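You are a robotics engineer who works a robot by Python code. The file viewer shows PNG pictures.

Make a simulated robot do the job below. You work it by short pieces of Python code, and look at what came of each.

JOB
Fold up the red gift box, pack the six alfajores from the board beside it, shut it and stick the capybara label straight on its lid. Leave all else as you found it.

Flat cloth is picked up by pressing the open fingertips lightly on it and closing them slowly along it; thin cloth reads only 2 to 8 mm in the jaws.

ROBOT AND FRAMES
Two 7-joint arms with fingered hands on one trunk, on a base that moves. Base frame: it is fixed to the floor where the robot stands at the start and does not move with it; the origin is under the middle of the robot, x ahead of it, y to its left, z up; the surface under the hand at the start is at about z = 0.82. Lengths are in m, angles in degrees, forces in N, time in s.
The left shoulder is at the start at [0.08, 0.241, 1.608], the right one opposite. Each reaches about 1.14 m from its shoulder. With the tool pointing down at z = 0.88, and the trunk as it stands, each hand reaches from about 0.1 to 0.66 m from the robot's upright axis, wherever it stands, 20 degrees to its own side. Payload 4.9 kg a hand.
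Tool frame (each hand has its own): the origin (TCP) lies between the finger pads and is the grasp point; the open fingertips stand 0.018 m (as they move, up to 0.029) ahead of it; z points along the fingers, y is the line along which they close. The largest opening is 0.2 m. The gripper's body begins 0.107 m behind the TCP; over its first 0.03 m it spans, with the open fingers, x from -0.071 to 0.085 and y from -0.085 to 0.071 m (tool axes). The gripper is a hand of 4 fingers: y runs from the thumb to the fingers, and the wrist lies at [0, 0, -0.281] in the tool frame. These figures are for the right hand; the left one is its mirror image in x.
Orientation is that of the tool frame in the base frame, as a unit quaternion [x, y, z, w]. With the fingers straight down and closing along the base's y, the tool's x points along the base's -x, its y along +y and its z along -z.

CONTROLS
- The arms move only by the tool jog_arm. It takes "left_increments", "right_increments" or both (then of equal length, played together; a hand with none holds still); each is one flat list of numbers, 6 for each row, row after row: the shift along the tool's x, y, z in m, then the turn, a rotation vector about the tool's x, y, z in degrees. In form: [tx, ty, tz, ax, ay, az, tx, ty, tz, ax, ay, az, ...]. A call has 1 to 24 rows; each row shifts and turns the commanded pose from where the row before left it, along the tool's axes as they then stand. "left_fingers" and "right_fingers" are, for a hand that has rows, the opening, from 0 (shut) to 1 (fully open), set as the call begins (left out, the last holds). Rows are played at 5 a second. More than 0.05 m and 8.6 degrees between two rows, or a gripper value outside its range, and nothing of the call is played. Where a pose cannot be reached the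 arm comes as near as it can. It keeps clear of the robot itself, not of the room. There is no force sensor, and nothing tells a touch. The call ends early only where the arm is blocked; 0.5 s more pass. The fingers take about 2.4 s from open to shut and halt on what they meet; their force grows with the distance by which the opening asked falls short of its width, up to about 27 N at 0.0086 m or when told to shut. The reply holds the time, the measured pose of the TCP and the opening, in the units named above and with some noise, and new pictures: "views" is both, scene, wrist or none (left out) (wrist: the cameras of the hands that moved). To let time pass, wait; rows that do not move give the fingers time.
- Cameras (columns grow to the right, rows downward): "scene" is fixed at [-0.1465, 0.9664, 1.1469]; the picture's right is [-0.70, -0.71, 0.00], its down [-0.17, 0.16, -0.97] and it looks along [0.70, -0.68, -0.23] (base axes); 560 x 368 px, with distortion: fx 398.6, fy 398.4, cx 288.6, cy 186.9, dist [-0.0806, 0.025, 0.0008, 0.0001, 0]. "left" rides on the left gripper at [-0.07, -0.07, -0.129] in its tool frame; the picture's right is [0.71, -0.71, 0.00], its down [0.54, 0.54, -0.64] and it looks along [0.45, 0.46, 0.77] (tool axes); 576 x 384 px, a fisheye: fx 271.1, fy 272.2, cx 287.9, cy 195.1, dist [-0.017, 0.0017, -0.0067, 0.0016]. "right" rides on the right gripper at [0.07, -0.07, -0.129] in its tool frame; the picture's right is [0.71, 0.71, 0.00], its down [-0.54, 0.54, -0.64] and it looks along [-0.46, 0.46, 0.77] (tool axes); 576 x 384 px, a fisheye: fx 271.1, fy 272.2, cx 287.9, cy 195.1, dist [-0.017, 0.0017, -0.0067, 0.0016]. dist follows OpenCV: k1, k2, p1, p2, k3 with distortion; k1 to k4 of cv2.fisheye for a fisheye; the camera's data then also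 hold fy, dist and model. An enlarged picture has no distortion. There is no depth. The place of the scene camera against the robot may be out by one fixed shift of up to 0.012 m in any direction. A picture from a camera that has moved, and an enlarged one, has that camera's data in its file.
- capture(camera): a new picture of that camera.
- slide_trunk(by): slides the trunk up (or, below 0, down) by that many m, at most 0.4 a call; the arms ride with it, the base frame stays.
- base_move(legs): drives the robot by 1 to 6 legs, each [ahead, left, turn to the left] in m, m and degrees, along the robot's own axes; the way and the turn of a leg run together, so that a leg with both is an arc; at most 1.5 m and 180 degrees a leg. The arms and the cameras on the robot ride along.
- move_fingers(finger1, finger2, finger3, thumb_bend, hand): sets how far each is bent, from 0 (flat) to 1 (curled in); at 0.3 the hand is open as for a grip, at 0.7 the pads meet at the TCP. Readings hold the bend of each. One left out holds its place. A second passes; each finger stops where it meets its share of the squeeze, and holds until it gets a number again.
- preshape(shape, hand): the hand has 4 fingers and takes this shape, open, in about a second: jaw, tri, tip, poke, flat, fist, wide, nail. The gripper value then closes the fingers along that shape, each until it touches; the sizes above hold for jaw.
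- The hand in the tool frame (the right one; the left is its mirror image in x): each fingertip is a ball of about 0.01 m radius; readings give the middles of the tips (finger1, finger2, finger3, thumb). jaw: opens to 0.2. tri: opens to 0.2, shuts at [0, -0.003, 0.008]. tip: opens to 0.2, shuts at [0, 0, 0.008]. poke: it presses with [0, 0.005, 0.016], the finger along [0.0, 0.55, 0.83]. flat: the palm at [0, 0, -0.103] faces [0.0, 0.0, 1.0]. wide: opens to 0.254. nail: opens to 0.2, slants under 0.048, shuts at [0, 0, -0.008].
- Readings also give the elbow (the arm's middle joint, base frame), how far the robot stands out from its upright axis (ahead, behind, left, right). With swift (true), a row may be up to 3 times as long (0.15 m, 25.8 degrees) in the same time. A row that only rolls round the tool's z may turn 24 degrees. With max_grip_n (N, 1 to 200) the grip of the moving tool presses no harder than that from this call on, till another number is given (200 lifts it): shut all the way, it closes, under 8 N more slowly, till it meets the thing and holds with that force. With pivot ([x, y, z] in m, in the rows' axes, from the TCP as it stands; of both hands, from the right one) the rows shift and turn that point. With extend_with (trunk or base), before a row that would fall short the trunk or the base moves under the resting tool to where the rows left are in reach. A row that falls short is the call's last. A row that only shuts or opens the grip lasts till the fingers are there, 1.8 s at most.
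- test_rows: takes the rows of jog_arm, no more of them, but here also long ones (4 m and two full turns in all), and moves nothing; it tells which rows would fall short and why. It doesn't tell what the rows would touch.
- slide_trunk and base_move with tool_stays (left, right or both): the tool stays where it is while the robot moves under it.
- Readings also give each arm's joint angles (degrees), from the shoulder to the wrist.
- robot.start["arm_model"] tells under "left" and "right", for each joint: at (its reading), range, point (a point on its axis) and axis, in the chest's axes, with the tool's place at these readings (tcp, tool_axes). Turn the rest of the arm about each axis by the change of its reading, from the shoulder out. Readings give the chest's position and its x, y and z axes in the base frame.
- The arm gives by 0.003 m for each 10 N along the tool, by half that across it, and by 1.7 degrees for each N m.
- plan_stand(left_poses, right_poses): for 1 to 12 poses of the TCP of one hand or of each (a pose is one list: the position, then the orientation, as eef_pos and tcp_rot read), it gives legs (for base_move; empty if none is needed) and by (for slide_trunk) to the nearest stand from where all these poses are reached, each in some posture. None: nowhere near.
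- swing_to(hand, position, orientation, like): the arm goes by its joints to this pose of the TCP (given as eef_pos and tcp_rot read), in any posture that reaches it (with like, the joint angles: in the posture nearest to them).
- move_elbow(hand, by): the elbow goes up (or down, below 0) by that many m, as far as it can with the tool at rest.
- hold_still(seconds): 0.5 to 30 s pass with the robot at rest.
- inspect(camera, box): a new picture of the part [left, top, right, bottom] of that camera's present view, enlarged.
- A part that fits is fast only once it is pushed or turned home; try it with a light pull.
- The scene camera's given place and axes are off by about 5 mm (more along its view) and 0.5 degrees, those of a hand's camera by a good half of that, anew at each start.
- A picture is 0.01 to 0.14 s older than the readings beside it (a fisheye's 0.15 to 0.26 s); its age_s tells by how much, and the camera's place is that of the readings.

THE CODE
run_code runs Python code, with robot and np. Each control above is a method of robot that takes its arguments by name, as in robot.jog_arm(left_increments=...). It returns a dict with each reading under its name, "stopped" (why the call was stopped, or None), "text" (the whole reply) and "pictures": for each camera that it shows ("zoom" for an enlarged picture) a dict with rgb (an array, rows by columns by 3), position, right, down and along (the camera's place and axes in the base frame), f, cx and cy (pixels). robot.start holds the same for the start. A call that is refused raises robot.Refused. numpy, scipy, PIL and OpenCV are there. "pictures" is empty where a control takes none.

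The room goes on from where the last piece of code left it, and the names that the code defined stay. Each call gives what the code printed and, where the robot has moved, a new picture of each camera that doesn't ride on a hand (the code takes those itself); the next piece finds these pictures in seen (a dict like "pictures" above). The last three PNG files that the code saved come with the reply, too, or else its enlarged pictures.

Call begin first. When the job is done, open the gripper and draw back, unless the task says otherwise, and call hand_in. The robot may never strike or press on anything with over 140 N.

Request:
begin()

```text
The code runs in /workdir/runs/start0.
time: 0.0
left_eef_pos: [0.5682, 0.5718, 1.063]
left_tcp_rot: [0.0, 1.0, 0.0, -0.001]
left_finger_gap: 0.2001
left_shape: jaw
left_bend: [0.3, 0.3, 0.3, 0.3]
left_fingertips: [[-0.1106, -0.0006, 0.0078], [-0.0002, 0.1099, 0.008], [0.1103, 0.0004, 0.0079], [0.0, -0.1095, 0.0083]]
left_joint angles: [21.0, 21.3, 17.1, 95.4, -6.7, -115.5, 50.1]
left_elbow: [0.2632, 0.325, 1.2065]
right_eef_pos: [0.6389, 0.0101, 1.1049]
right_tcp_rot: [0.001, 1.0, -0.001, -0.001]
right_finger_gap: 0.1999
right_shape: jaw
right_bend: [0.3, 0.3, 0.3, 0.3]
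right_fingertips: [[0.1085, 0.0005, 0.008], [0.0007, 0.1086, 0.0077], [-0.1084, -0.0001, 0.0076], [-0.0003, -0.1098, 0.0078]]
right_joint angles: [8.6, 32.0, -46.2, 94.3, 25.0, -115.3, -45.8]
right_elbow: [0.3424, -0.2487, 1.2432]
trunk travel left (down, up): [-0.626, 0.214]
robot x, y, heading: [0.0034, 0.0017, -0.1]
stands out: [0.759, 0.3, 0.692, 0.328]
chest position: [0.0066, 0.0022, 1.6084]
chest axes: [[1.0, 0.0, -0.0041], [0.0, 1.0, -0.0014], [0.0041, 0.0014, 1.0]]
at 0 s; pictures: scene
```

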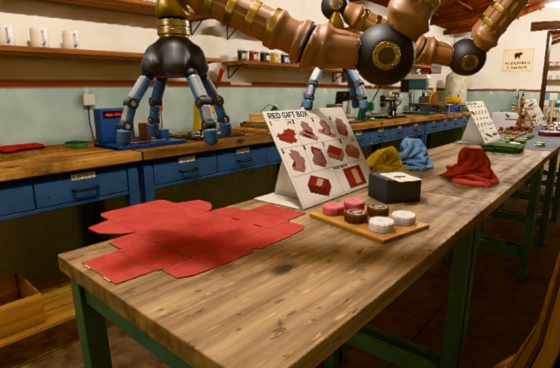

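```python
from PIL import Image
print(robot.start.keys())
print(robot.start['arm_model'])
def save(p,name,scale=1):
    im=Image.fromarray(p['rgb'])
    if scale!=1: im=im.resize((int(im.width*scale),int(im.height*scale)),Image.LANCZOS)
    im.save(name)
r=robot.capture(camera='left'); save(r['pictures']['left'],'l.png',2); print({k:v for k,v in r['pictures']['left'].items() if k!='rgb'})
r=robot.capture(camera='right'); save(r['pictures']['right'],'r.png',2)
r=robot.inspect(camera='scene',box=[250,100,390,215]); save(r['pictures']['zoom'],'z.png'); print(r['text'])
```

```text
dict_keys(['stopped', 'text', 'time', 'left_eef_pos', 'left_tcp_rot', 'left_finger_gap', 'left_shape', 'left_bend', 'left_fingertips', 'left_joint angles', 'left_elbow', 'right_eef_pos', 'right_tcp_rot', 'right_finger_gap', 'right_shape', 'right_bend', 'right_fingertips', 'right_joint angles', 'right_elbow', 'trunk travel left (down, up)', 'robot x, y, heading', 'stands out', 'chest position', 'chest axes', 'pictures', 'arm_model'])
{'left': {'at': [21.0, 21.28, 17.05, 95.37, -6.67, -115.5, 50.14], 'range': [[-107.0, 107.0], [-66.0, 124.0], [-147.0, 147.0], [2.0, 147.0], [-164.0, 164.0], [-115.0, 115.0], [-172.0, 172.0]], 'point': [[0.073, 0.2385, 0.1111], [0.0734, 0.2386, 0.0008], [0.1194, 0.2563, -0.124], [0.2567, 0.3219, -0.4007], [0.3647, 0.4059, -0.38], [0.5584, 0.568, -0.2576], [0.5589, 0.5682, -0.3276]], 'axis': [[-0.0041, -0.0014, 1.0], [0.3583, -0.9336, 0.0001], [-0.3426, -0.1314, 0.9302], [0.5972, -0.7948, 0.1077], [-0.69, -0.5776, -0.4363], [0.6407, -0.7678, 0.0032], [-0.0071, -0.0017, 1.0]], 'slides': [False, False, False, False, False, False, False], 'tcp': [0.5604, 0.5685, -0.5383], 'tool_axes': [[-1.0, 0.0002, -0.0071], [0.0002, 1.0, 0.0017], [0.0071, 0.0017, -1.0]]}, 'right': {'at':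 [8.55, 32.04, -46.16, 94.3, 24.95, -115.32, -45.81], 'range': [[-107.0, 107.0], [-66.0, 124.0], [-147.0, 147.0], [2.0, 147.0], [-164.0, 164.0], [-115.0, 115.0], [-172.0, 172.0]], 'point': [[0.073, -0.2434, 0.1104], [0.0734, -0.2433, 0.0001], [0.1443, -0.2537, -0.1133], [0.338, -0.2521, -0.3627], [0.4471, -0.1702, -0.3392], [0.6281, 0.0065, -0.2175], [0.6286, 0.0066, -0.2875]], 'axis': [[0.0041, 0.0014, -1.0], [-0.1487, -0.9889, -0.002], [0.5281, -0.0777, -0.8456], [0.5, -0.7764, 0.3836], [0.6449, 0.6294, 0.4335], [0.6972, -0.7169, 0.0038], [0.0073, 0.0018, -1.0]], 'slides': [False, False, False, False, False, False, False], 'tcp': [0.6302, 0.007, -0.4982], 'tool_axes': [[-1.0, -0.0001, -0.0073], [-0.0001, 1.0, 0.0018], [0.0073, 0.0018, -1.0]]}}
{'position': array([0.6383, 0.5024, 1.1917]), 'right': array([-0.7086, -0.7056,  0.0024]), 'down': array([-0.5393,  0.5438,  0.6429]), 'along': array([-0.455 ,  0.4542, -0.7659]), 'f': 271.1, 'cx': 287.9, 'cy': 195.1, 'fy': 272.2, 'dist': array([-0.017 ,  0.0017, -0.0067,  0.0016]), 'model': 'fisheye', 'age_s': 0.171}
3.18 times; it has an f, cx and cy of its own
at 0 s; pictures: l.png, r.png, z.png
```

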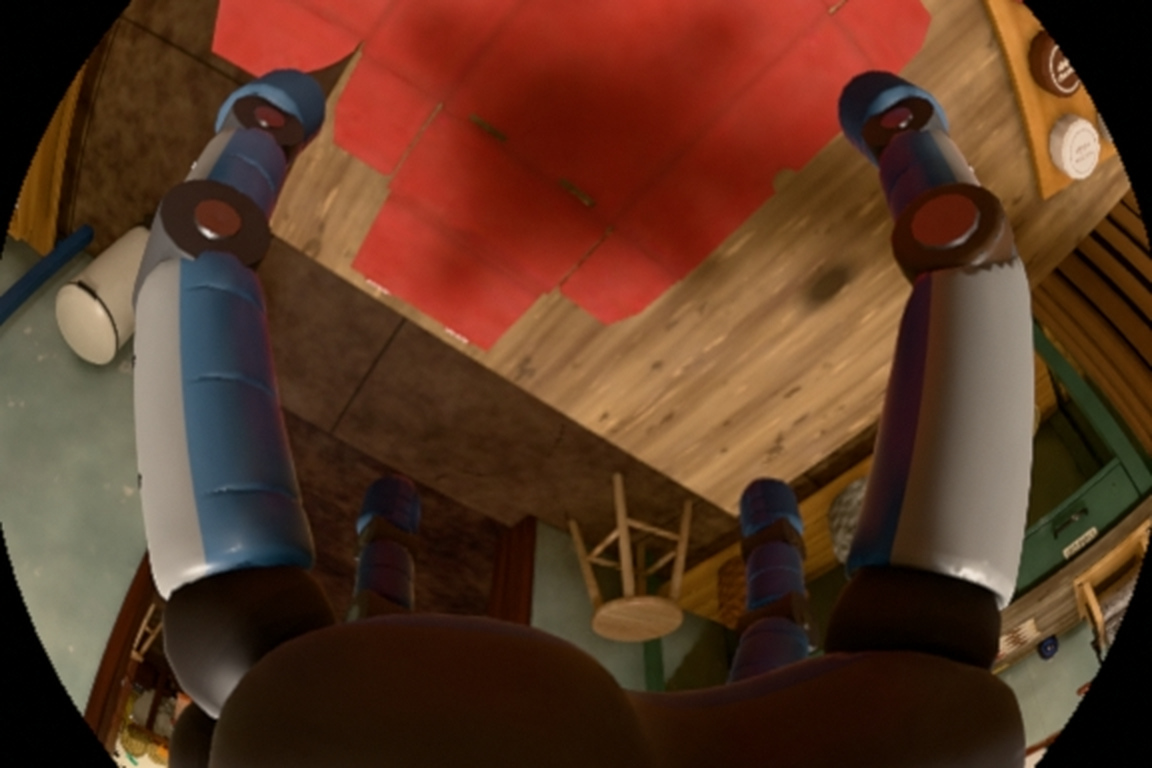

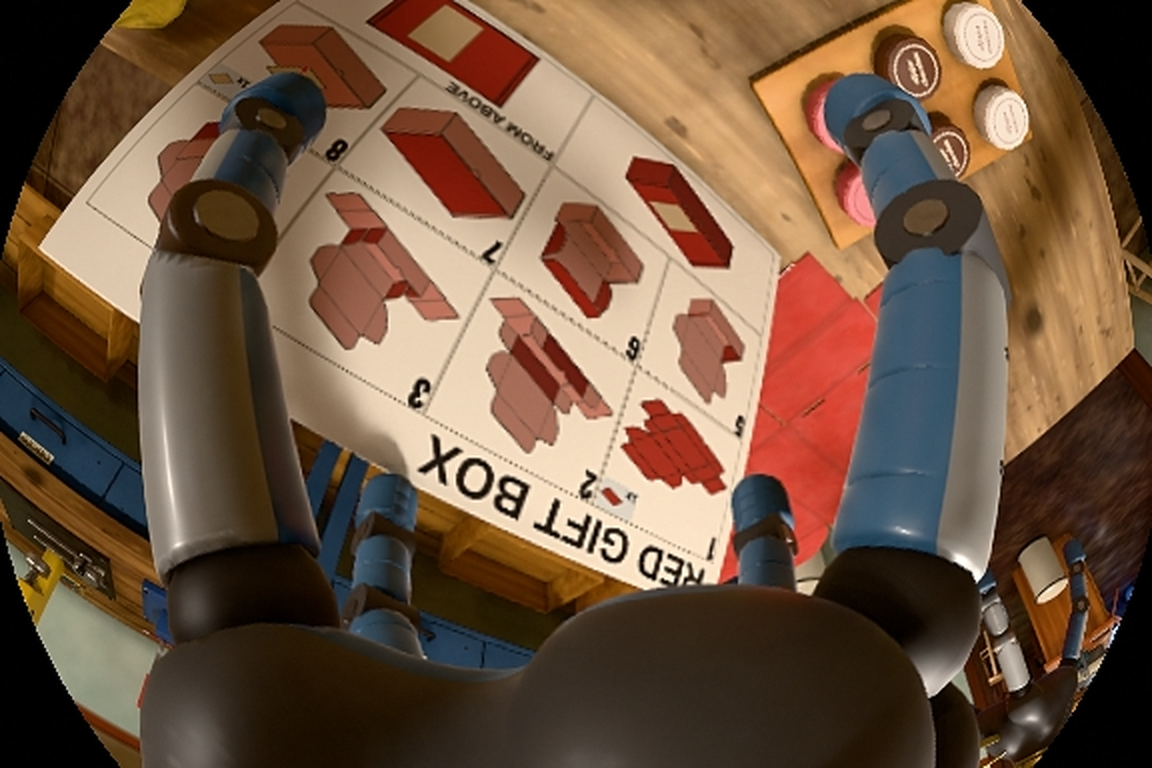

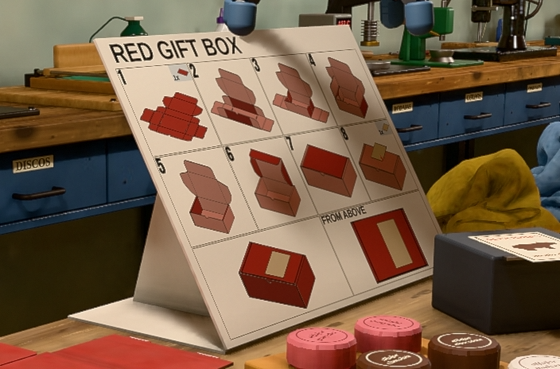

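```python
r=robot.inspect(camera='scene',box=[272,112,322,152]); save(r['pictures']['zoom'],'z1.png',2)
r=robot.inspect(camera='scene',box=[305,108,360,148]); save(r['pictures']['zoom'],'z2.png',2)
r=robot.inspect(camera='scene',box=[70,185,320,300]); save(r['pictures']['zoom'],'z3.png',2)
```

```text
at 0 s; pictures: z1.png, z2.png, z3.png
```

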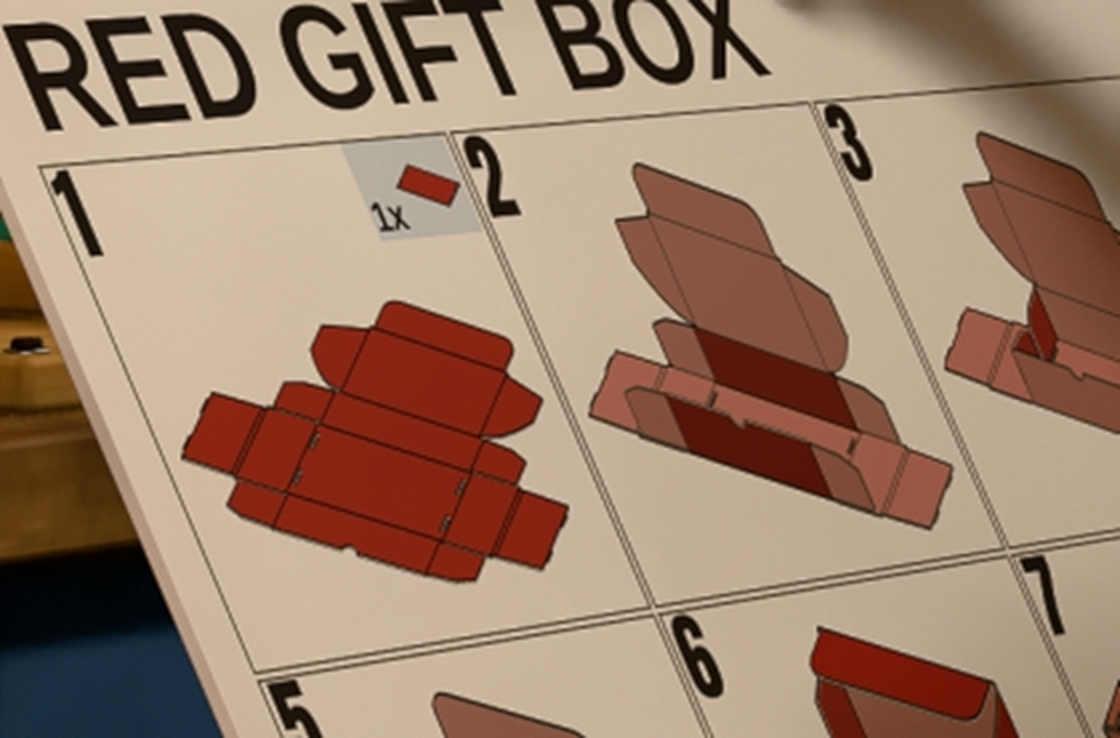

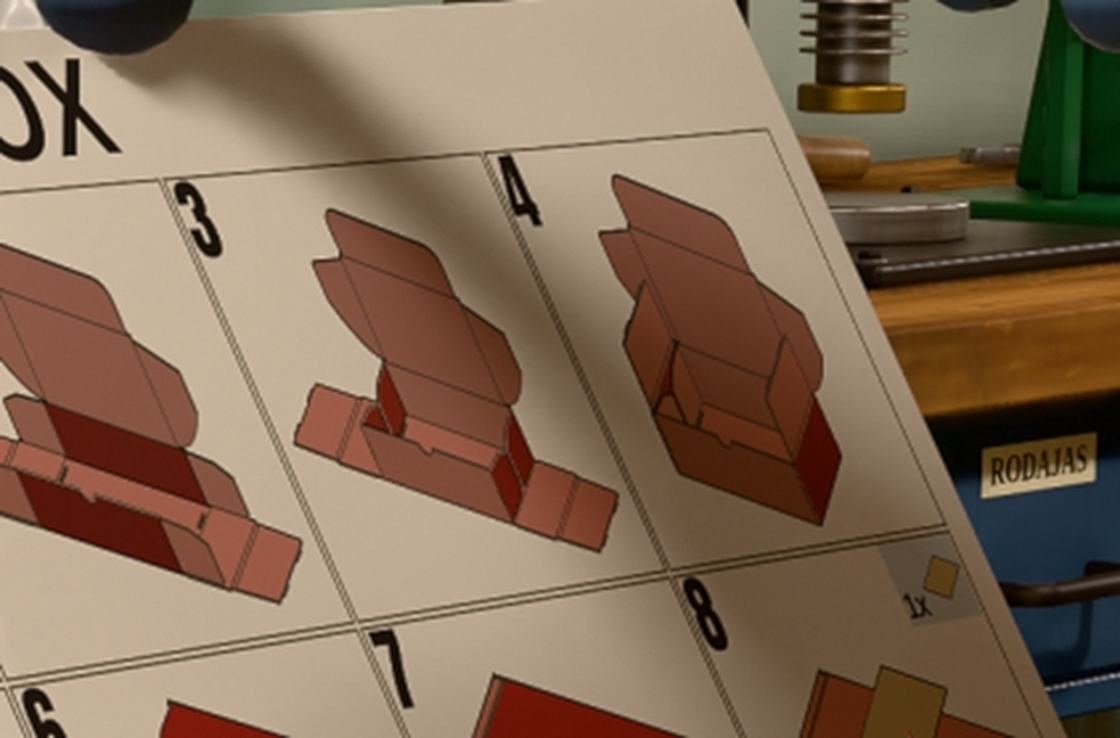

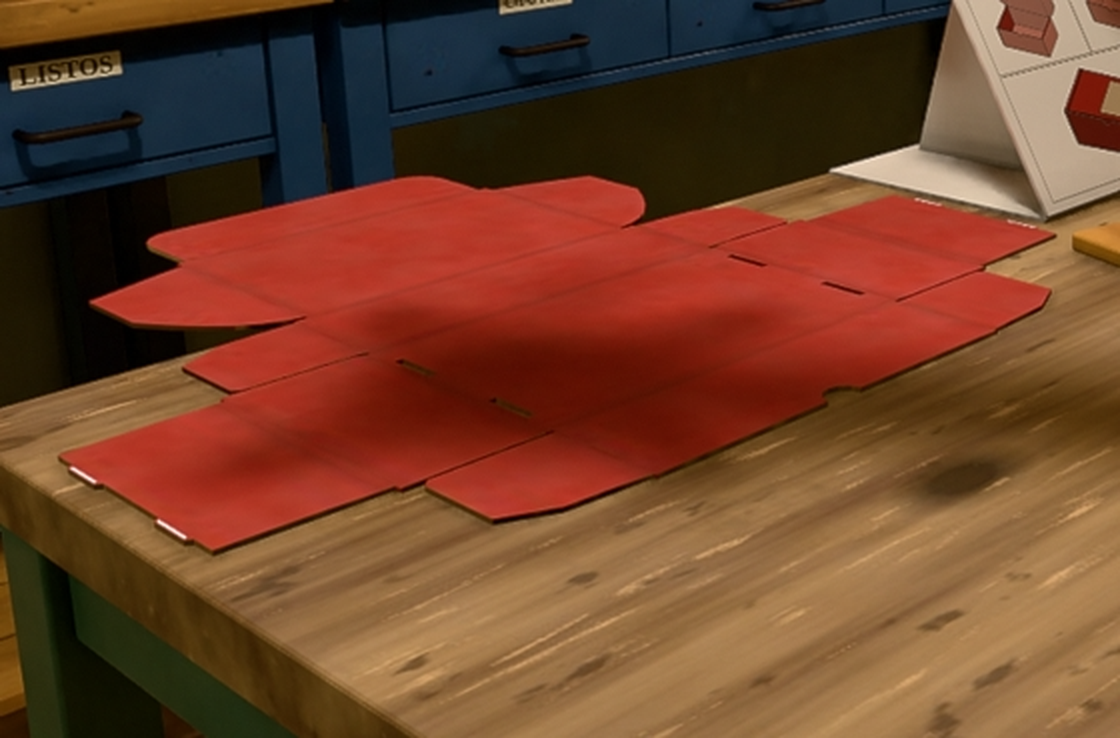

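```python
r=robot.inspect(camera='scene',box=[282,140,337,180]); save(r['pictures']['zoom'],'z1.png',2)
r=robot.inspect(camera='scene',box=[305,150,375,200]); save(r['pictures']['zoom'],'z2.png',2)
r=robot.inspect(camera='scene',box=[300,160,440,250]); save(r['pictures']['zoom'],'z3.png',2)
```

```text
at 0 s; pictures: z1.png, z2.png, z3.png
```

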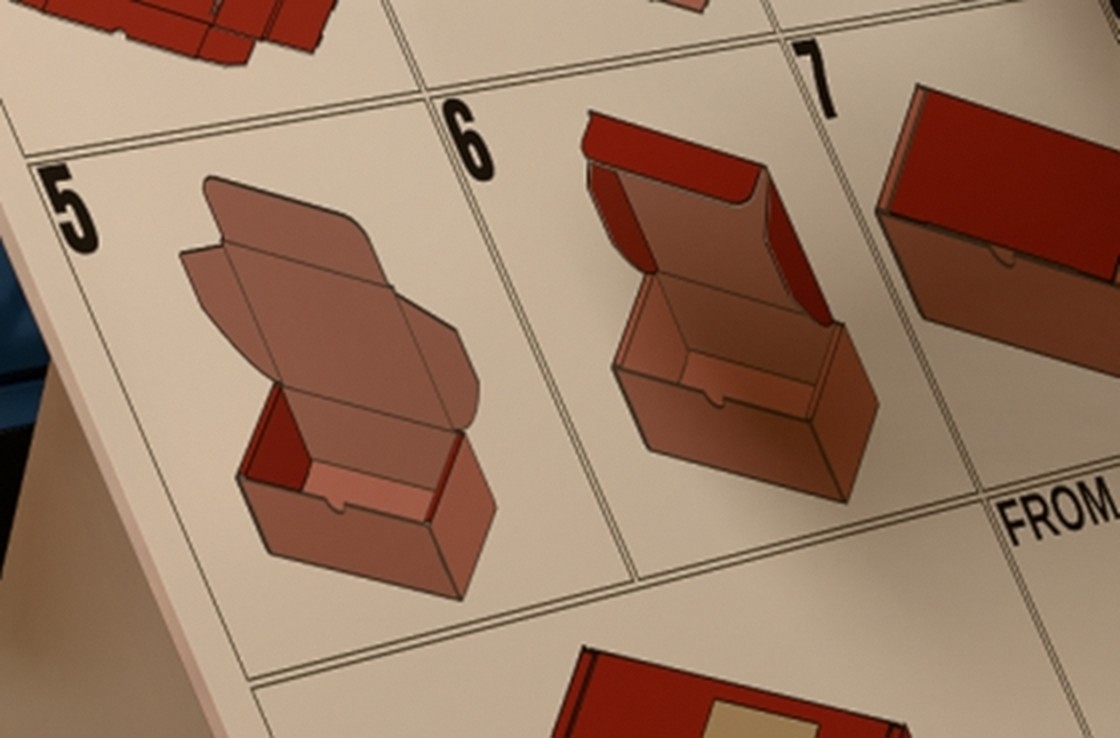

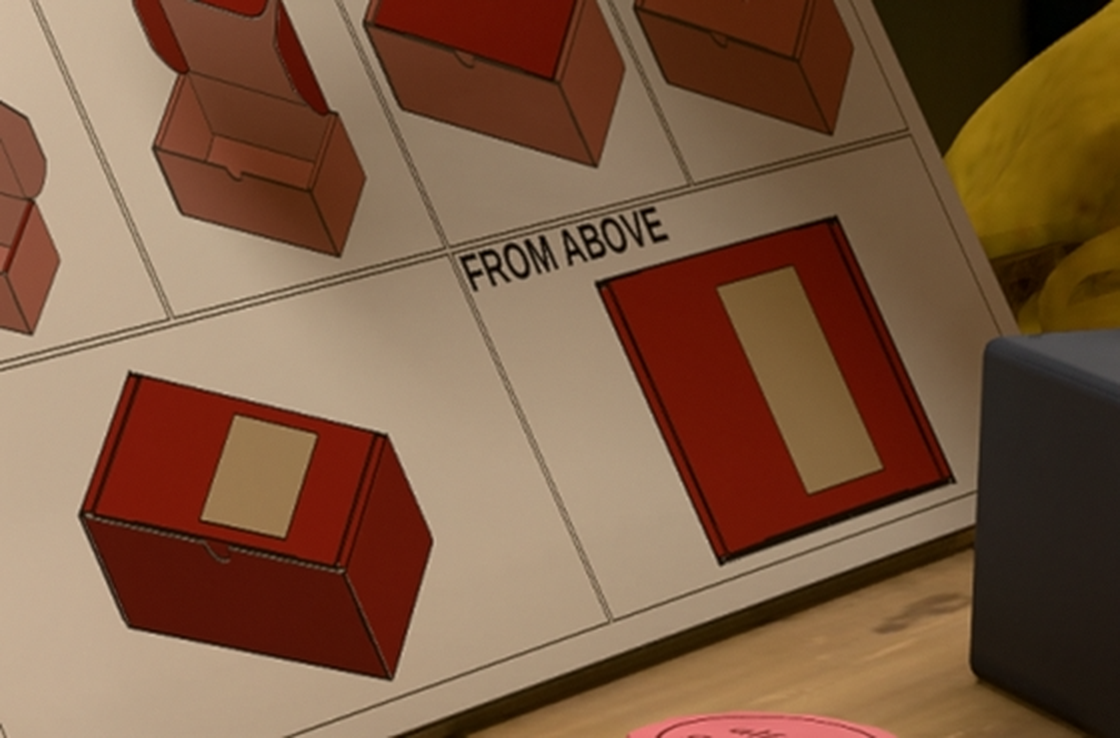

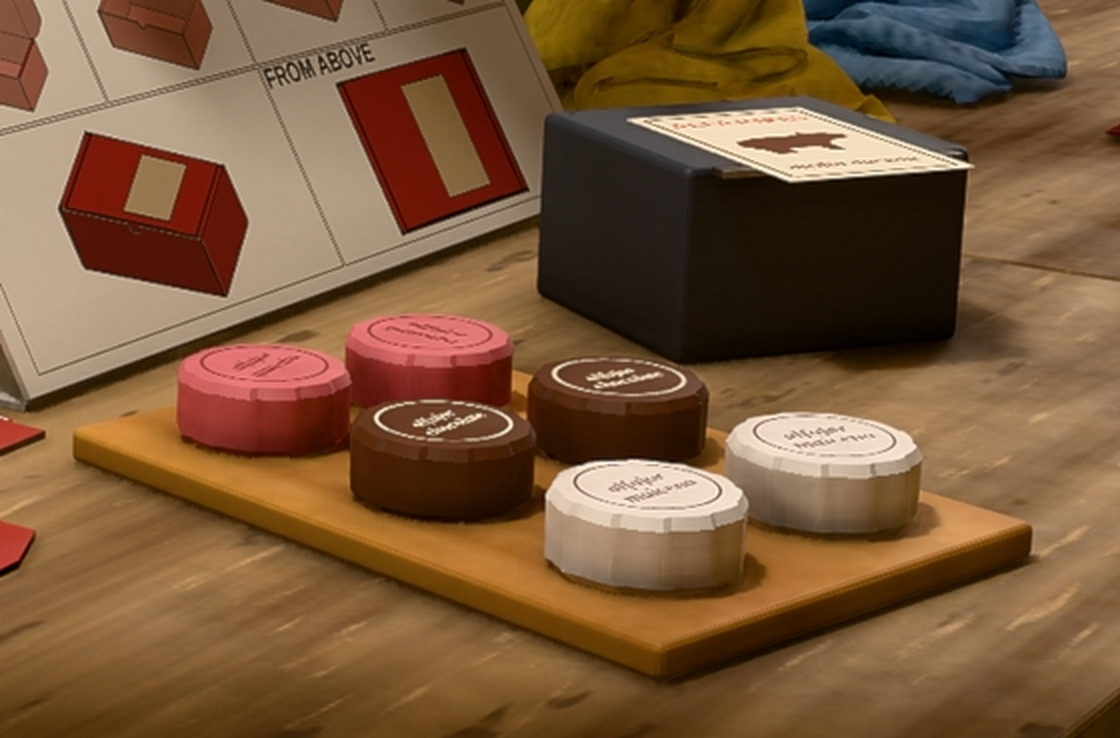

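```python
import cv2, time
from scipy.spatial.transform import Rotation as Rot, Slerp
np.set_printoptions(precision=4,suppress=True)
def proj(p,P):
    P=np.asarray(P,float); sh=P.shape[:-1]; P=P.reshape(-1,3)-p['position']
    X=P@p['right'];Y=P@p['down'];Z=P@p['along']
    f=p['f'];fy=p.get('fy',f);d=p.get('dist',None)
    if p.get('model')=='fisheye':
        r=np.hypot(X,Y)+1e-12;th=np.arctan2(r,Z)
        td=th*(1+d[0]*th**2+d[1]*th**4+d[2]*th**6+d[3]*th**8)
        u=f*td*X/r+p['cx'];v=fy*td*Y/r+p['cy']
    else:
        Z=np.where(Z>1e-6,Z,1e-6)
        x=X/Z;y=Y/Z
        if d is not None and len(d)>=5:
            r2=np.minimum(x*x+y*y,4);k=1+d[0]*r2+d[1]*r2**2+d[4]*r2**3
            x,y=x*k+2*d[2]*x*y+d[3]*(r2+2*x*x),y*k+d[2]*(r2+2*y*y)+2*d[3]*x*y
        u=f*x+p['cx'];v=fy*y+p['cy']
    return np.stack([u,v],-1).reshape(sh+(2,))
def ray(p,u,v):
    f=p['f'];fy=p.get('fy',f);d=p.get('dist',None)
    x=(u-p['cx'])/f;y=(v-p['cy'])/fy
    if p.get('model')=='fisheye':
        td=np.hypot(x,y)+1e-12;th=td
        for i in range(20): th=td/(1+d[0]*th**2+d[1]*th**4+d[2]*th**6+d[3]*th**8)
        c=np.array([np.sin(th)*x/td,np.sin(th)*y/td,np.cos(th)])
    else:
        if d is not None and len(d)>=5:
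            x0,y0=x,y
            for i in range(20):
                r2=x*x+y*y;k=1+d[0]*r2+d[1]*r2**2+d[4]*r2**3
                x,y=(x0-2*d[2]*x*y-d[3]*(r2+2*x*x))/k,(y0-d[2]*(r2+2*y*y)-2*d[3]*x*y)/k
        c=np.array([x,y,1.])
    w=c[0]*p['right']+c[1]*p['down']+c[2]*p['along']
    return w/np.linalg.norm(w)
def onz(p,u,v,z):
    w=ray(p,u,v);return p['position']+w*(z-p['position'][2])/w[2]
def tri(obs):
    A=np.zeros((3,3));b=np.zeros(3)
    for p,u,v in obs:
        w=ray(p,u,v);M=np.eye(3)-np.outer(w,w);A+=M;b+=M@p['position']
    X=np.linalg.solve(A,b)
    return X,[np.round(proj(p,X)-[u,v],1) for p,u,v in obs]
def ortho(p,x0,x1,y0,y1,z,res=0.001,grid=0.05,name=None):
    # image up = +x, image left = +y
    xs=np.arange(x1,x0,-res);ys=np.arange(y1,y0,-res)
    X,Y=np.meshgrid(xs,ys,indexing='ij')
    uv=proj(p,np.stack([X,Y,np.full_like(X,z)],-1)).astype(np.float32)
    im=cv2.remap(p['rgb'],uv[...,0],uv[...,1],cv2.INTER_CUBIC)
    if grid:
        o=im.copy()
        for g in np.arange(np.ceil(x0/grid)*grid,x1,grid):
            r=int(round((x1-g)/res));cv2.line(o,(0,r),(im.shape[1],r),(0,255,255),1);cv2.putText(im,'%.2f'%g,(2,r-2),0,0.45,(0,255,255),1)
        for g in np.arange(np.ceil(y0/grid)*grid,y1,grid):
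            c=int(round((y1-g)/res));cv2.line(o,(c,0),(c,im.shape[0]),(0,255,255),1);cv2.putText(im,'%.2f'%g,(c+2,12),0,0.45,(0,255,255),1)
        im=cv2.addWeighted(im,0.75,o,0.25,0)
    if name: Image.fromarray(im).save(name)
    return im
def cap(c): return robot.capture(camera=c)['pictures'][c]
def zoom(c,box): return robot.inspect(camera=c,box=[int(b) for b in box])['pictures']['zoom']
ps=cap('scene'); pl=cap('left'); pr=cap('right')
ortho(ps,0.1,1.0,-0.4,0.85,0.82,name='o1.png')
ortho(pl,0.1,1.0,-0.4,0.85,0.82,name='o2.png')
pz=zoom('scene',[70,185,320,300]); print({k:v for k,v in pz.items() if k!='rgb'}, pz['rgb'].shape)
ortho(pz,0.35,0.9,0.05,0.8,0.823,res=0.0006,name='o3.png');
```

```text
{'position': array([-0.1465,  0.9664,  1.1469]), 'right': array([-0.6991, -0.715 ,  0.    ]), 'down': array([-0.167 ,  0.1633, -0.9723]), 'along': array([ 0.6952, -0.6797, -0.2336]), 'f': 869.9, 'cx': 490.9, 'cy': 59.8, 'age_s': 0.119} (369, 560, 3)
at 0 s; pictures: o1.png, o2.png, o3.png
```

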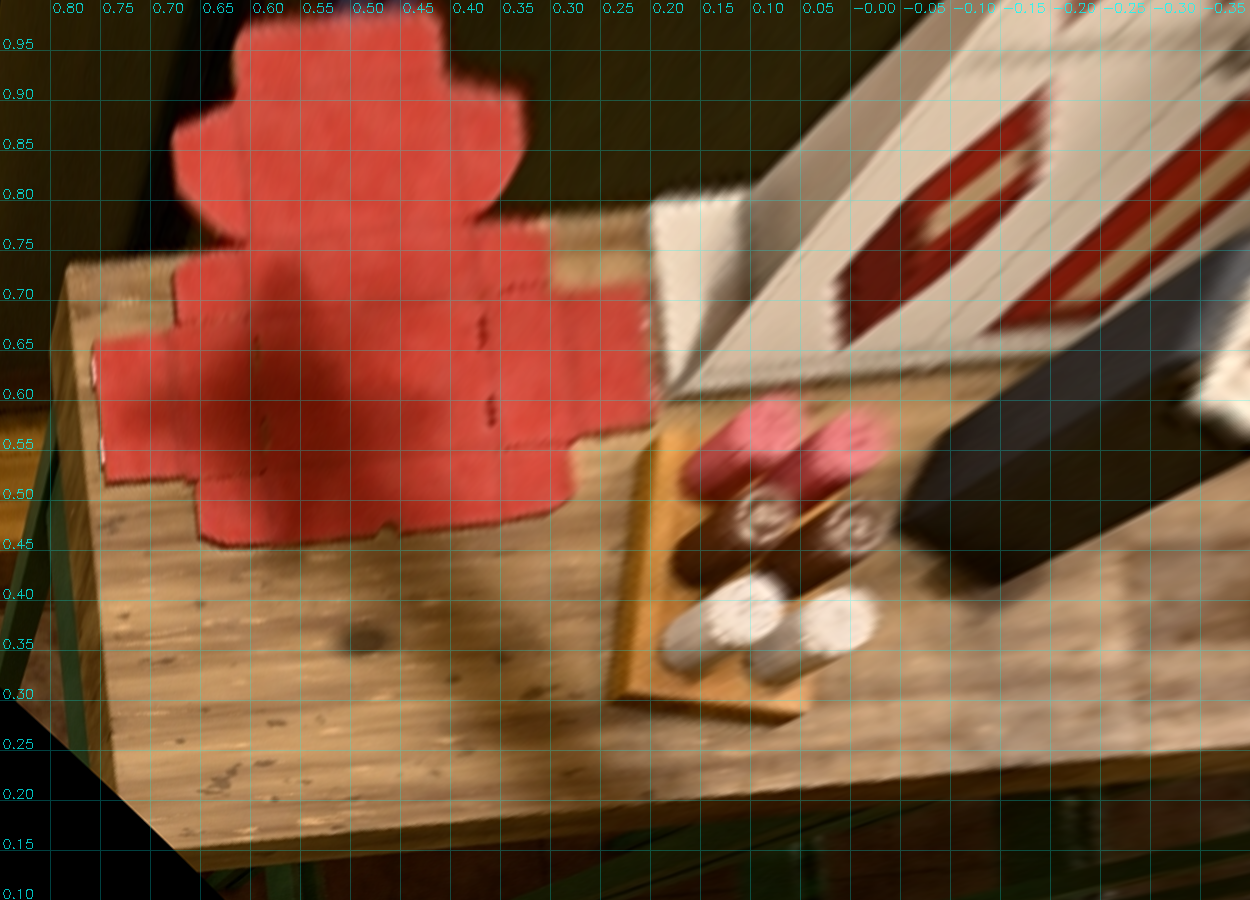

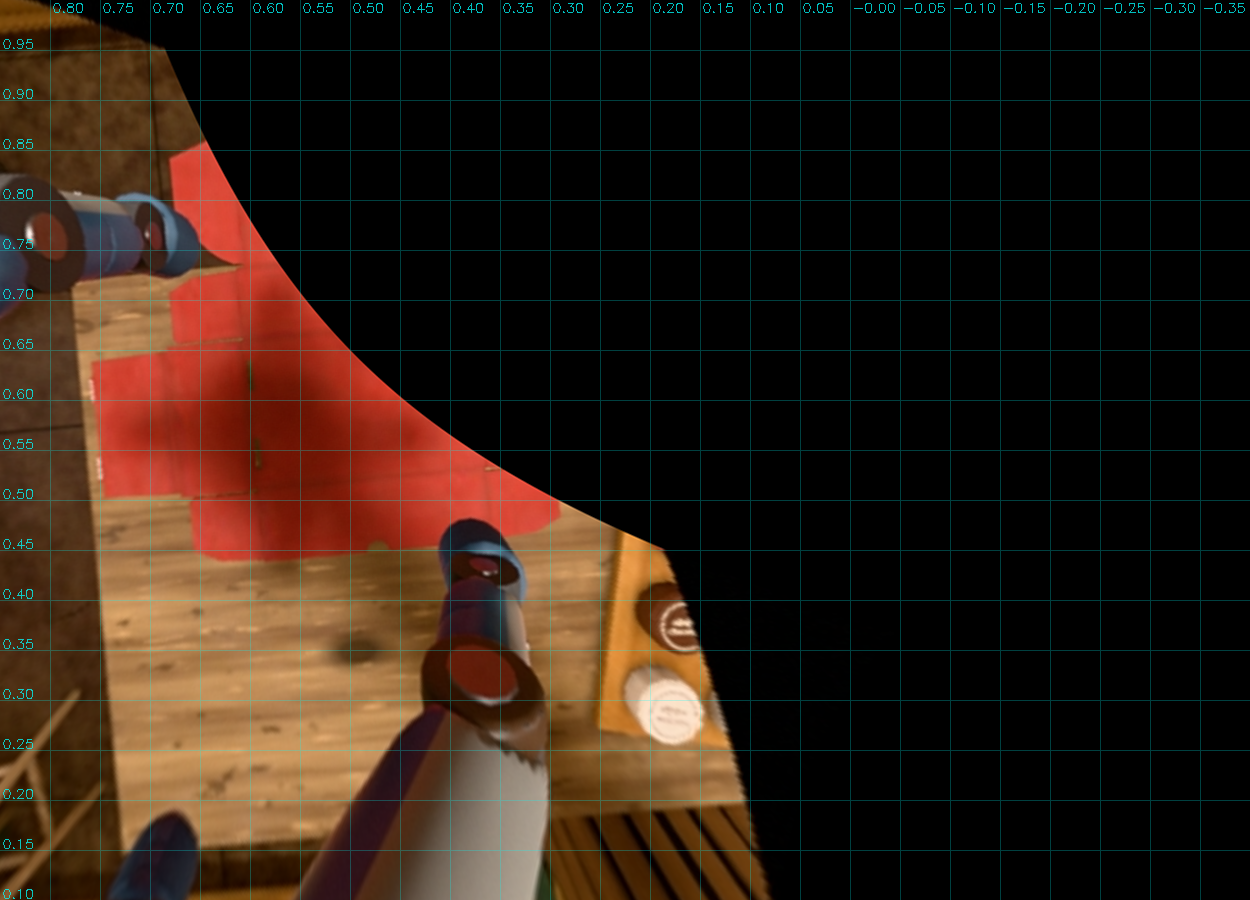

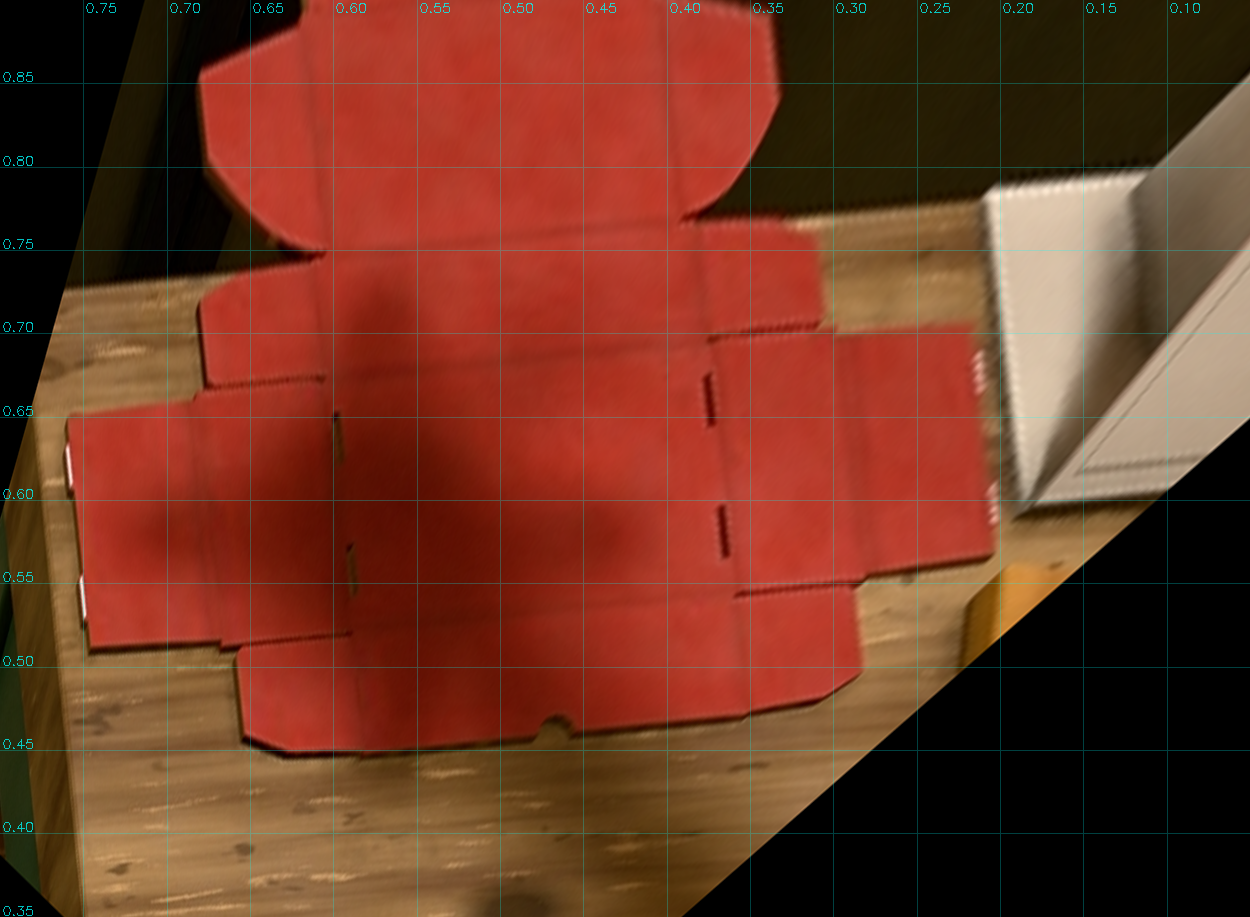

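```python
def sheet(ims,cols,name,scale=1):
    ims=[i['rgb'] if isinstance(i,dict) else i for i in ims]
    h=max(i.shape[0] for i in ims);w=max(i.shape[1] for i in ims)
    rows=(len(ims)+cols-1)//cols
    S=np.zeros((rows*h,cols*w,3),np.uint8)
    for k,i in enumerate(ims): S[(k//cols)*h:(k//cols)*h+i.shape[0],(k%cols)*w:(k%cols)*w+i.shape[1]]=i
    im=Image.fromarray(S)
    if scale!=1: im=im.resize((int(im.width*scale),int(im.height*scale)),Image.LANCZOS)
    im.save(name)
ims=[]
for s in ['jaw','tip','nail','poke','flat','fist']:
    r=robot.preshape(shape=s,hand='left')
    print(s,r['left_finger_gap'],r['left_bend'],r['left_fingertips'])
    ims.append(zoom('scene',[80,30,270,160]))
sheet(ims,3,'s.png')
r=robot.preshape(shape='jaw',hand='left')
print(r['text'])
```

```text
jaw 0.2001 [0.3, 0.3, 0.3, 0.3] [[-0.1106, -0.0006, 0.0078], [-0.0002, 0.1099, 0.008], [0.1103, 0.0004, 0.0079], [0.0, -0.1095, 0.0083]]
tip 0.2001 [0.0, 0.3, 0.0, 0.3] [[-0.1437, -0.0003, -0.0106], [-0.0002, 0.1099, 0.008], [0.1438, -0.0002, -0.0112], [0.0, -0.1095, 0.0083]]
nail 0.1993 [0.0, 0.3, 0.0, 0.3] [[-0.1431, -0.0005, -0.0096], [-0.0002, 0.1099, 0.008], [0.1429, 0.0005, -0.0101], [0.0, -0.1095, 0.0083]]
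poke 0.0002 [0.75, 0.75, 0.75, 0.83] [[-0.034, 0.0005, -0.0367], [0.0002, 0.031, -0.0346], [0.0328, -0.0005, -0.0362], [0.0002, 0.001, 0.0069]]
flat 0.1954 [0.57, 0.56, 0.57, 0.78] [[-0.0325, 0.0052, 0.0177], [0.0005, 0.0346, 0.0197], [0.0319, 0.004, 0.0177], [0.0009, 0.0283, -0.0097]]
fist 0.0 [0.75, 0.76, 0.75, 0.91] [[-0.0076, -0.0063, -0.0069], [0.0018, 0.0015, -0.0049], [0.0039, -0.011, -0.0065], [0.0002, 0.0003, -0.0215]]
time: 7.0
left_eef_pos: [0.568, 0.5714, 1.0626]
left_tcp_rot: [0.0, 1.0, 0.0, -0.001]
left_finger_gap: 0.1976
left_shape: jaw
left_bend: [0.36, 0.39, 0.39, 0.3]
left_fingertips: [[-0.0929, -0.0029, 0.0134], [0.0002, 0.0864, 0.0137], [0.0842, -0.0037, 0.0146], [-0.0008, -0.1008, 0.01]]
left_joint angles: [21.0, 21.3, 17.1, 95.3, -6.7, -115.5, 50.1]
left_elbow: [0.2608, 0.3228, 1.2027]
right_eef_pos: [0.6388, 0.0099, 1.105]
right_tcp_rot: [0.001, 1.0, -0.001, -0.001]
right_finger_gap: 0.1999
right_shape: jaw
right_bend: [0.3, 0.3, 0.3, 0.3]
right_fingertips: [[0.1085, 0.0005, 0.008], [0.0007, 0.1086, 0.0077], [-0.1084, -0.0001, 0.0076], [-0.0003, -0.1098, 0.0078]]
right_joint angles: [8.5, 32.1, -46.2, 94.3, 25.0, -115.4, -45.8]
right_elbow: [0.3424, -0.2487, 1.2432]
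trunk travel left (down, up): [-0.626, 0.214]
robot x, y, heading: [0.0034, 0.0017, -0.1]
stands out: [0.759, 0.3, 0.674, 0.328]
chest position: [0.0067, 0.0022, 1.6084]
chest axes: [[1.0, 0.0, -0.0042], [0.0, 1.0, -0.0014], [0.0042, 0.0014, 1.0]]
at 7 s; pictures: scene, s.png
```

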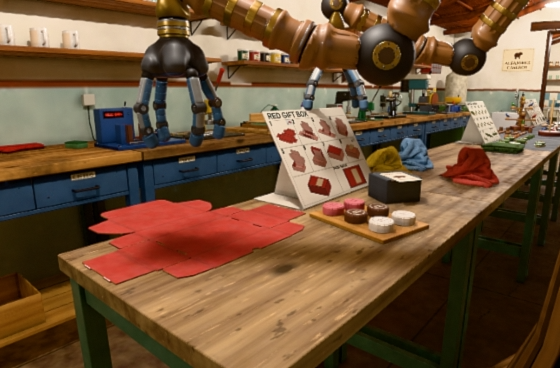

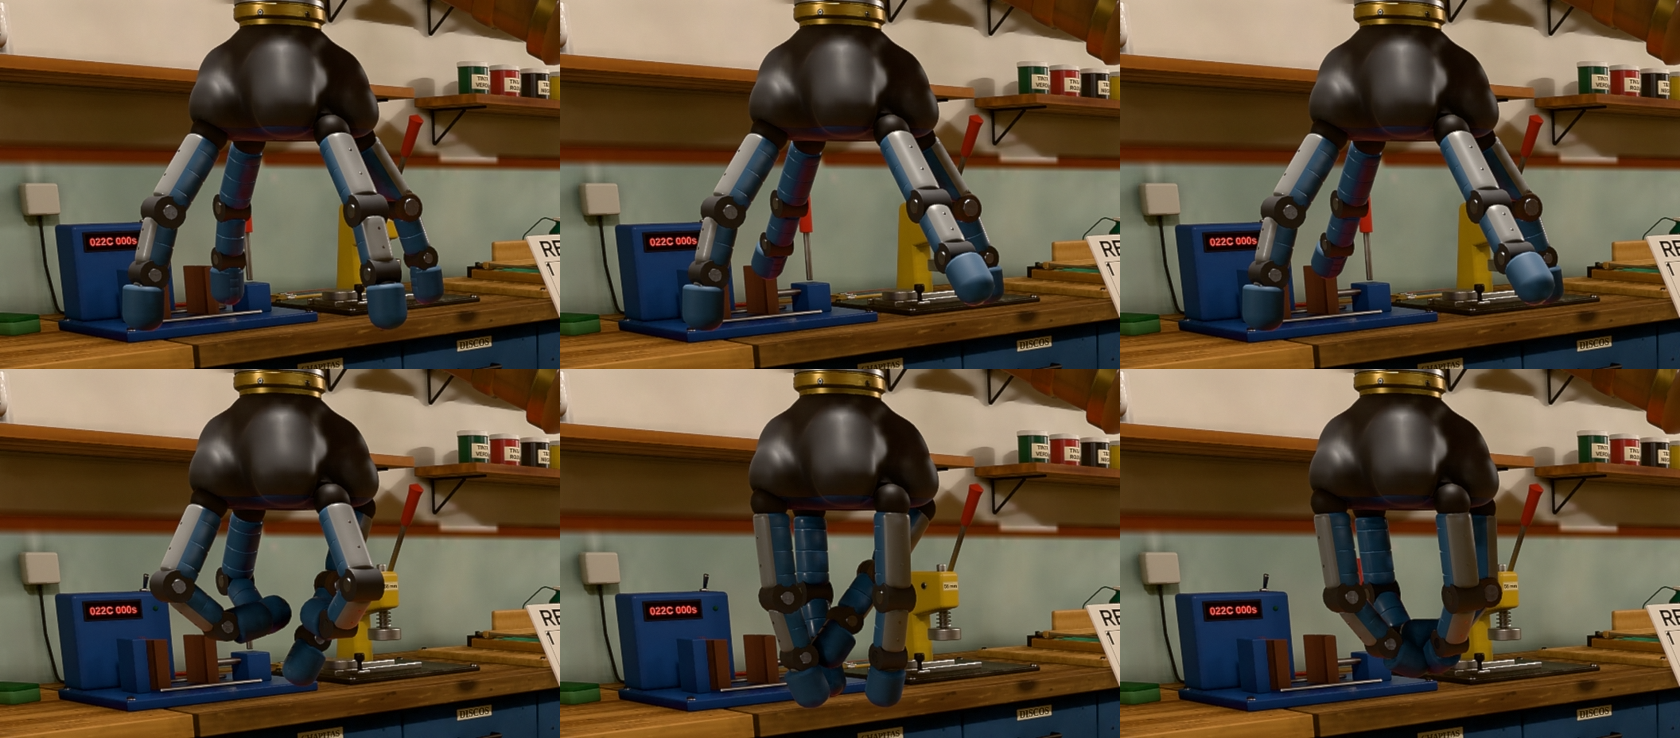

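```python
ST={'r':None}
def upd(r):
    ST['r']=r
    if r.get('stopped'): print('STOPPED:',r['stopped'])
    return r
def wait(s=0.5): return upd(robot.hold_still(seconds=s))
def pose(h,r=None):
    r=r or ST['r']; return np.array(r[h+'_eef_pos'],float),Rot.from_quat(r[h+'_tcp_rot'])
def tips(h,r=None):
    r=r or ST['r']; p,R=pose(h,r); return p+R.apply(np.array(r[h+'_fingertips']))
def fing(h,v,n=1,**k):
    return upd(robot.jog_arm(**{h+'_increments':[0]*6*n,h+'_fingers':v},**k))
wait(1)
ims=[]
for s in ['jaw','tip','nail']:
    robot.preshape(shape=s,hand='left'); wait(1)
    for v in [1,0.75,0.5,0.3,0.24,0.15,0.08,0.03,0]:
        r=fing('left',v,2)
        print(s,v,r['left_finger_gap'],r['left_bend'],r['left_fingertips'])
        if (s,v) in [('jaw',0.3),('jaw',0),('tip',0),('nail',0.24),('nail',0.08),('nail',0)]: ims.append(zoom('scene',[100,50,250,150]))
sheet(ims,3,'s.png')
```

```text
jaw 1 0.1998 [0.3, 0.3, 0.3, 0.3] [[-0.1098, 0.0001, 0.007], [0.0003, 0.1104, 0.0081], [0.1101, -0.0001, 0.0072], [-0.0003, -0.1098, 0.0078]]
jaw 0.75 0.1511 [0.4, 0.4, 0.4, 0.4] [[-0.0852, -0.0001, 0.0079], [0.0004, 0.0846, 0.0094], [0.0839, 0.0, 0.0094], [-0.0002, -0.0849, 0.0094]]
jaw 0.5 0.0991 [0.5, 0.5, 0.5, 0.5] [[-0.0591, -0.0001, 0.0088], [0.0004, 0.0607, 0.0079], [0.0596, -0.0001, 0.0084], [0.0001, -0.0584, 0.0083]]
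jaw 0.3 0.0593 [0.59, 0.59, 0.59, 0.58] [[-0.0381, 0.0005, 0.0081], [0.0001, 0.0377, 0.0079], [0.0383, 0.0002, 0.0084], [0.0, -0.0387, 0.0081]]
jaw 0.24 0.0476 [0.61, 0.61, 0.61, 0.6] [[-0.0337, -0.0001, 0.0078], [0.0004, 0.0333, 0.0083], [0.0334, 0.0, 0.0082], [-0.0005, -0.0343, 0.0084]]
jaw 0.15 0.029 [0.65, 0.65, 0.64, 0.64] [[-0.0243, 0.0008, 0.0079], [-0.0007, 0.0244, 0.0075], [0.0241, 0.0002, 0.0077], [-0.0005, -0.0245, 0.0081]]
jaw 0.08 0.0162 [0.67, 0.67, 0.67, 0.67] [[-0.0171, 0.0, 0.008], [0.0003, 0.0165, 0.0079], [0.017, 0.0002, 0.008], [-0.0008, -0.0181, 0.0079]]
jaw 0.03 0.0064 [0.69, 0.69, 0.69, 0.69] [[-0.0133, 0.0003, 0.0077], [0.0006, 0.0126, 0.0076], [0.0131, 0.0002, 0.0077], [0.0003, -0.0136, 0.0076]]
jaw 0 0.0 [0.69, 0.7, 0.7, 0.7] [[-0.0088, 0.0001, 0.0091], [-0.0004, 0.0088, 0.0097], [0.0102, 0.0006, 0.0094], [0.0004, -0.0079, 0.0089]]
tip 1 0.1996 [0.0, 0.3, 0.0, 0.3] [[-0.1431, 0.0004, -0.0107], [-0.0002, 0.1099, 0.0097], [0.1468, -0.0004, -0.0132], [0.0006, -0.1102, 0.0081]]
tip 0.75 0.1496 [0.0, 0.4, 0.0, 0.4] [[-0.1464, -0.0003, -0.0128], [-0.0005, 0.0841, 0.0078], [0.1437, 0.0004, -0.0112], [-0.0001, -0.0851, 0.0079]]
tip 0.5 0.1 [0.0, 0.5, 0.0, 0.5] [[-0.1464, -0.0003, -0.0128], [0.0003, 0.0598, 0.008], [0.1415, -0.0003, -0.0083], [-0.0001, -0.0598, 0.0082]]
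tip 0.3 0.0598 [0.0, 0.58, 0.0, 0.58] [[-0.1435, 0.0008, -0.0119], [-0.0011, 0.04, 0.0082], [0.1461, 0.0002, -0.0128], [0.0001, -0.0393, 0.0071]]
tip 0.24 0.0472 [0.0, 0.6, 0.0, 0.61] [[-0.1455, -0.0002, -0.0126], [0.0002, 0.0346, 0.0086], [0.1461, -0.0007, -0.0139], [0.0002, -0.0337, 0.0087]]
tip 0.15 0.0303 [0.0, 0.66, 0.0, 0.64] [[-0.1441, 0.0003, -0.0119], [0.0, 0.021, 0.0068], [0.1422, 0.0001, -0.0101], [0.0001, -0.0238, 0.0075]]
tip 0.08 0.0151 [0.0, 0.67, 0.0, 0.67] [[-0.1441, 0.0001, -0.0131], [-0.0005, 0.0169, 0.008], [0.1446, -0.0003, -0.0118], [0.0002, -0.0168, 0.0078]]
tip 0.03 0.006 [0.0, 0.69, 0.0, 0.69] [[-0.1463, 0.0003, -0.0131], [-0.0007, 0.0112, 0.0079], [0.1459, -0.0001, -0.0133], [-0.0006, -0.0134, 0.0078]]
tip 0 0.0 [0.15, 0.71, 0.15, 0.7] [[-0.1309, 0.0001, -0.0024], [0.0009, 0.0073, 0.0078], [0.1327, 0.0001, -0.0014], [0.0002, -0.0051, 0.0073]]
nail 1 0.1995 [0.0, 0.3, 0.0, 0.3] [[-0.146, -0.0004, -0.0126], [-0.0007, 0.1099, 0.0095], [0.146, 0.0002, -0.0123], [0.0003, -0.1104, 0.0078]]
nail 0.75 0.1488 [0.0, 0.4, 0.0, 0.41] [[-0.146, -0.0004, -0.0126], [-0.0002, 0.0849, 0.008], [0.1419, -0.0004, -0.0099], [0.0008, -0.0858, 0.0093]]
nail 0.5 0.1 [0.0, 0.5, 0.0, 0.5] [[-0.146, -0.0004, -0.0126], [0.0004, 0.0601, 0.0074], [0.1419, -0.0004, -0.0099], [0.0002, -0.0603, 0.0077]]
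nail 0.3 0.0579 [0.0, 0.6, 0.0, 0.54] [[-0.146, -0.0004, -0.0126], [0.0004, 0.0399, 0.0003], [0.1458, 0.0, -0.0132], [-0.0004, -0.0387, 0.0012]]
nail 0.24 0.0484 [0.0, 0.65, 0.0, 0.55] [[-0.1472, 0.0002, -0.0142], [0.0002, 0.0343, -0.0075], [0.1413, 0.0004, -0.0082], [-0.0004, -0.034, -0.008]]
nail 0.15 0.0298 [0.0, 0.7, 0.0, 0.59] [[-0.1451, -0.0005, -0.0136], [0.0006, 0.0244, -0.0078], [0.1387, 0.0001, -0.0062], [0.0, -0.0257, -0.0082]]
nail 0.08 0.0154 [0.0, 0.72, 0.0, 0.62] [[-0.1451, -0.0005, -0.0136], [0.0002, 0.0174, -0.008], [0.1466, 0.0004, -0.0122], [0.0002, -0.0169, -0.008]]
nail 0.03 0.0065 [0.0, 0.74, 0.0, 0.64] [[-0.1451, -0.0005, -0.0136], [-0.0003, 0.0125, -0.0075], [0.1401, 0.0001, -0.0078], [0.0003, -0.0133, -0.0073]]
nail 0 0.0 [0.17, 0.76, 0.15, 0.87] [[-0.127, 0.0006, 0.0012], [0.0004, 0.0068, -0.0094], [0.1311, 0.0009, -0.0013], [0.0005, -0.0044, -0.009]]
at 54 s; pictures: scene, s.png
```

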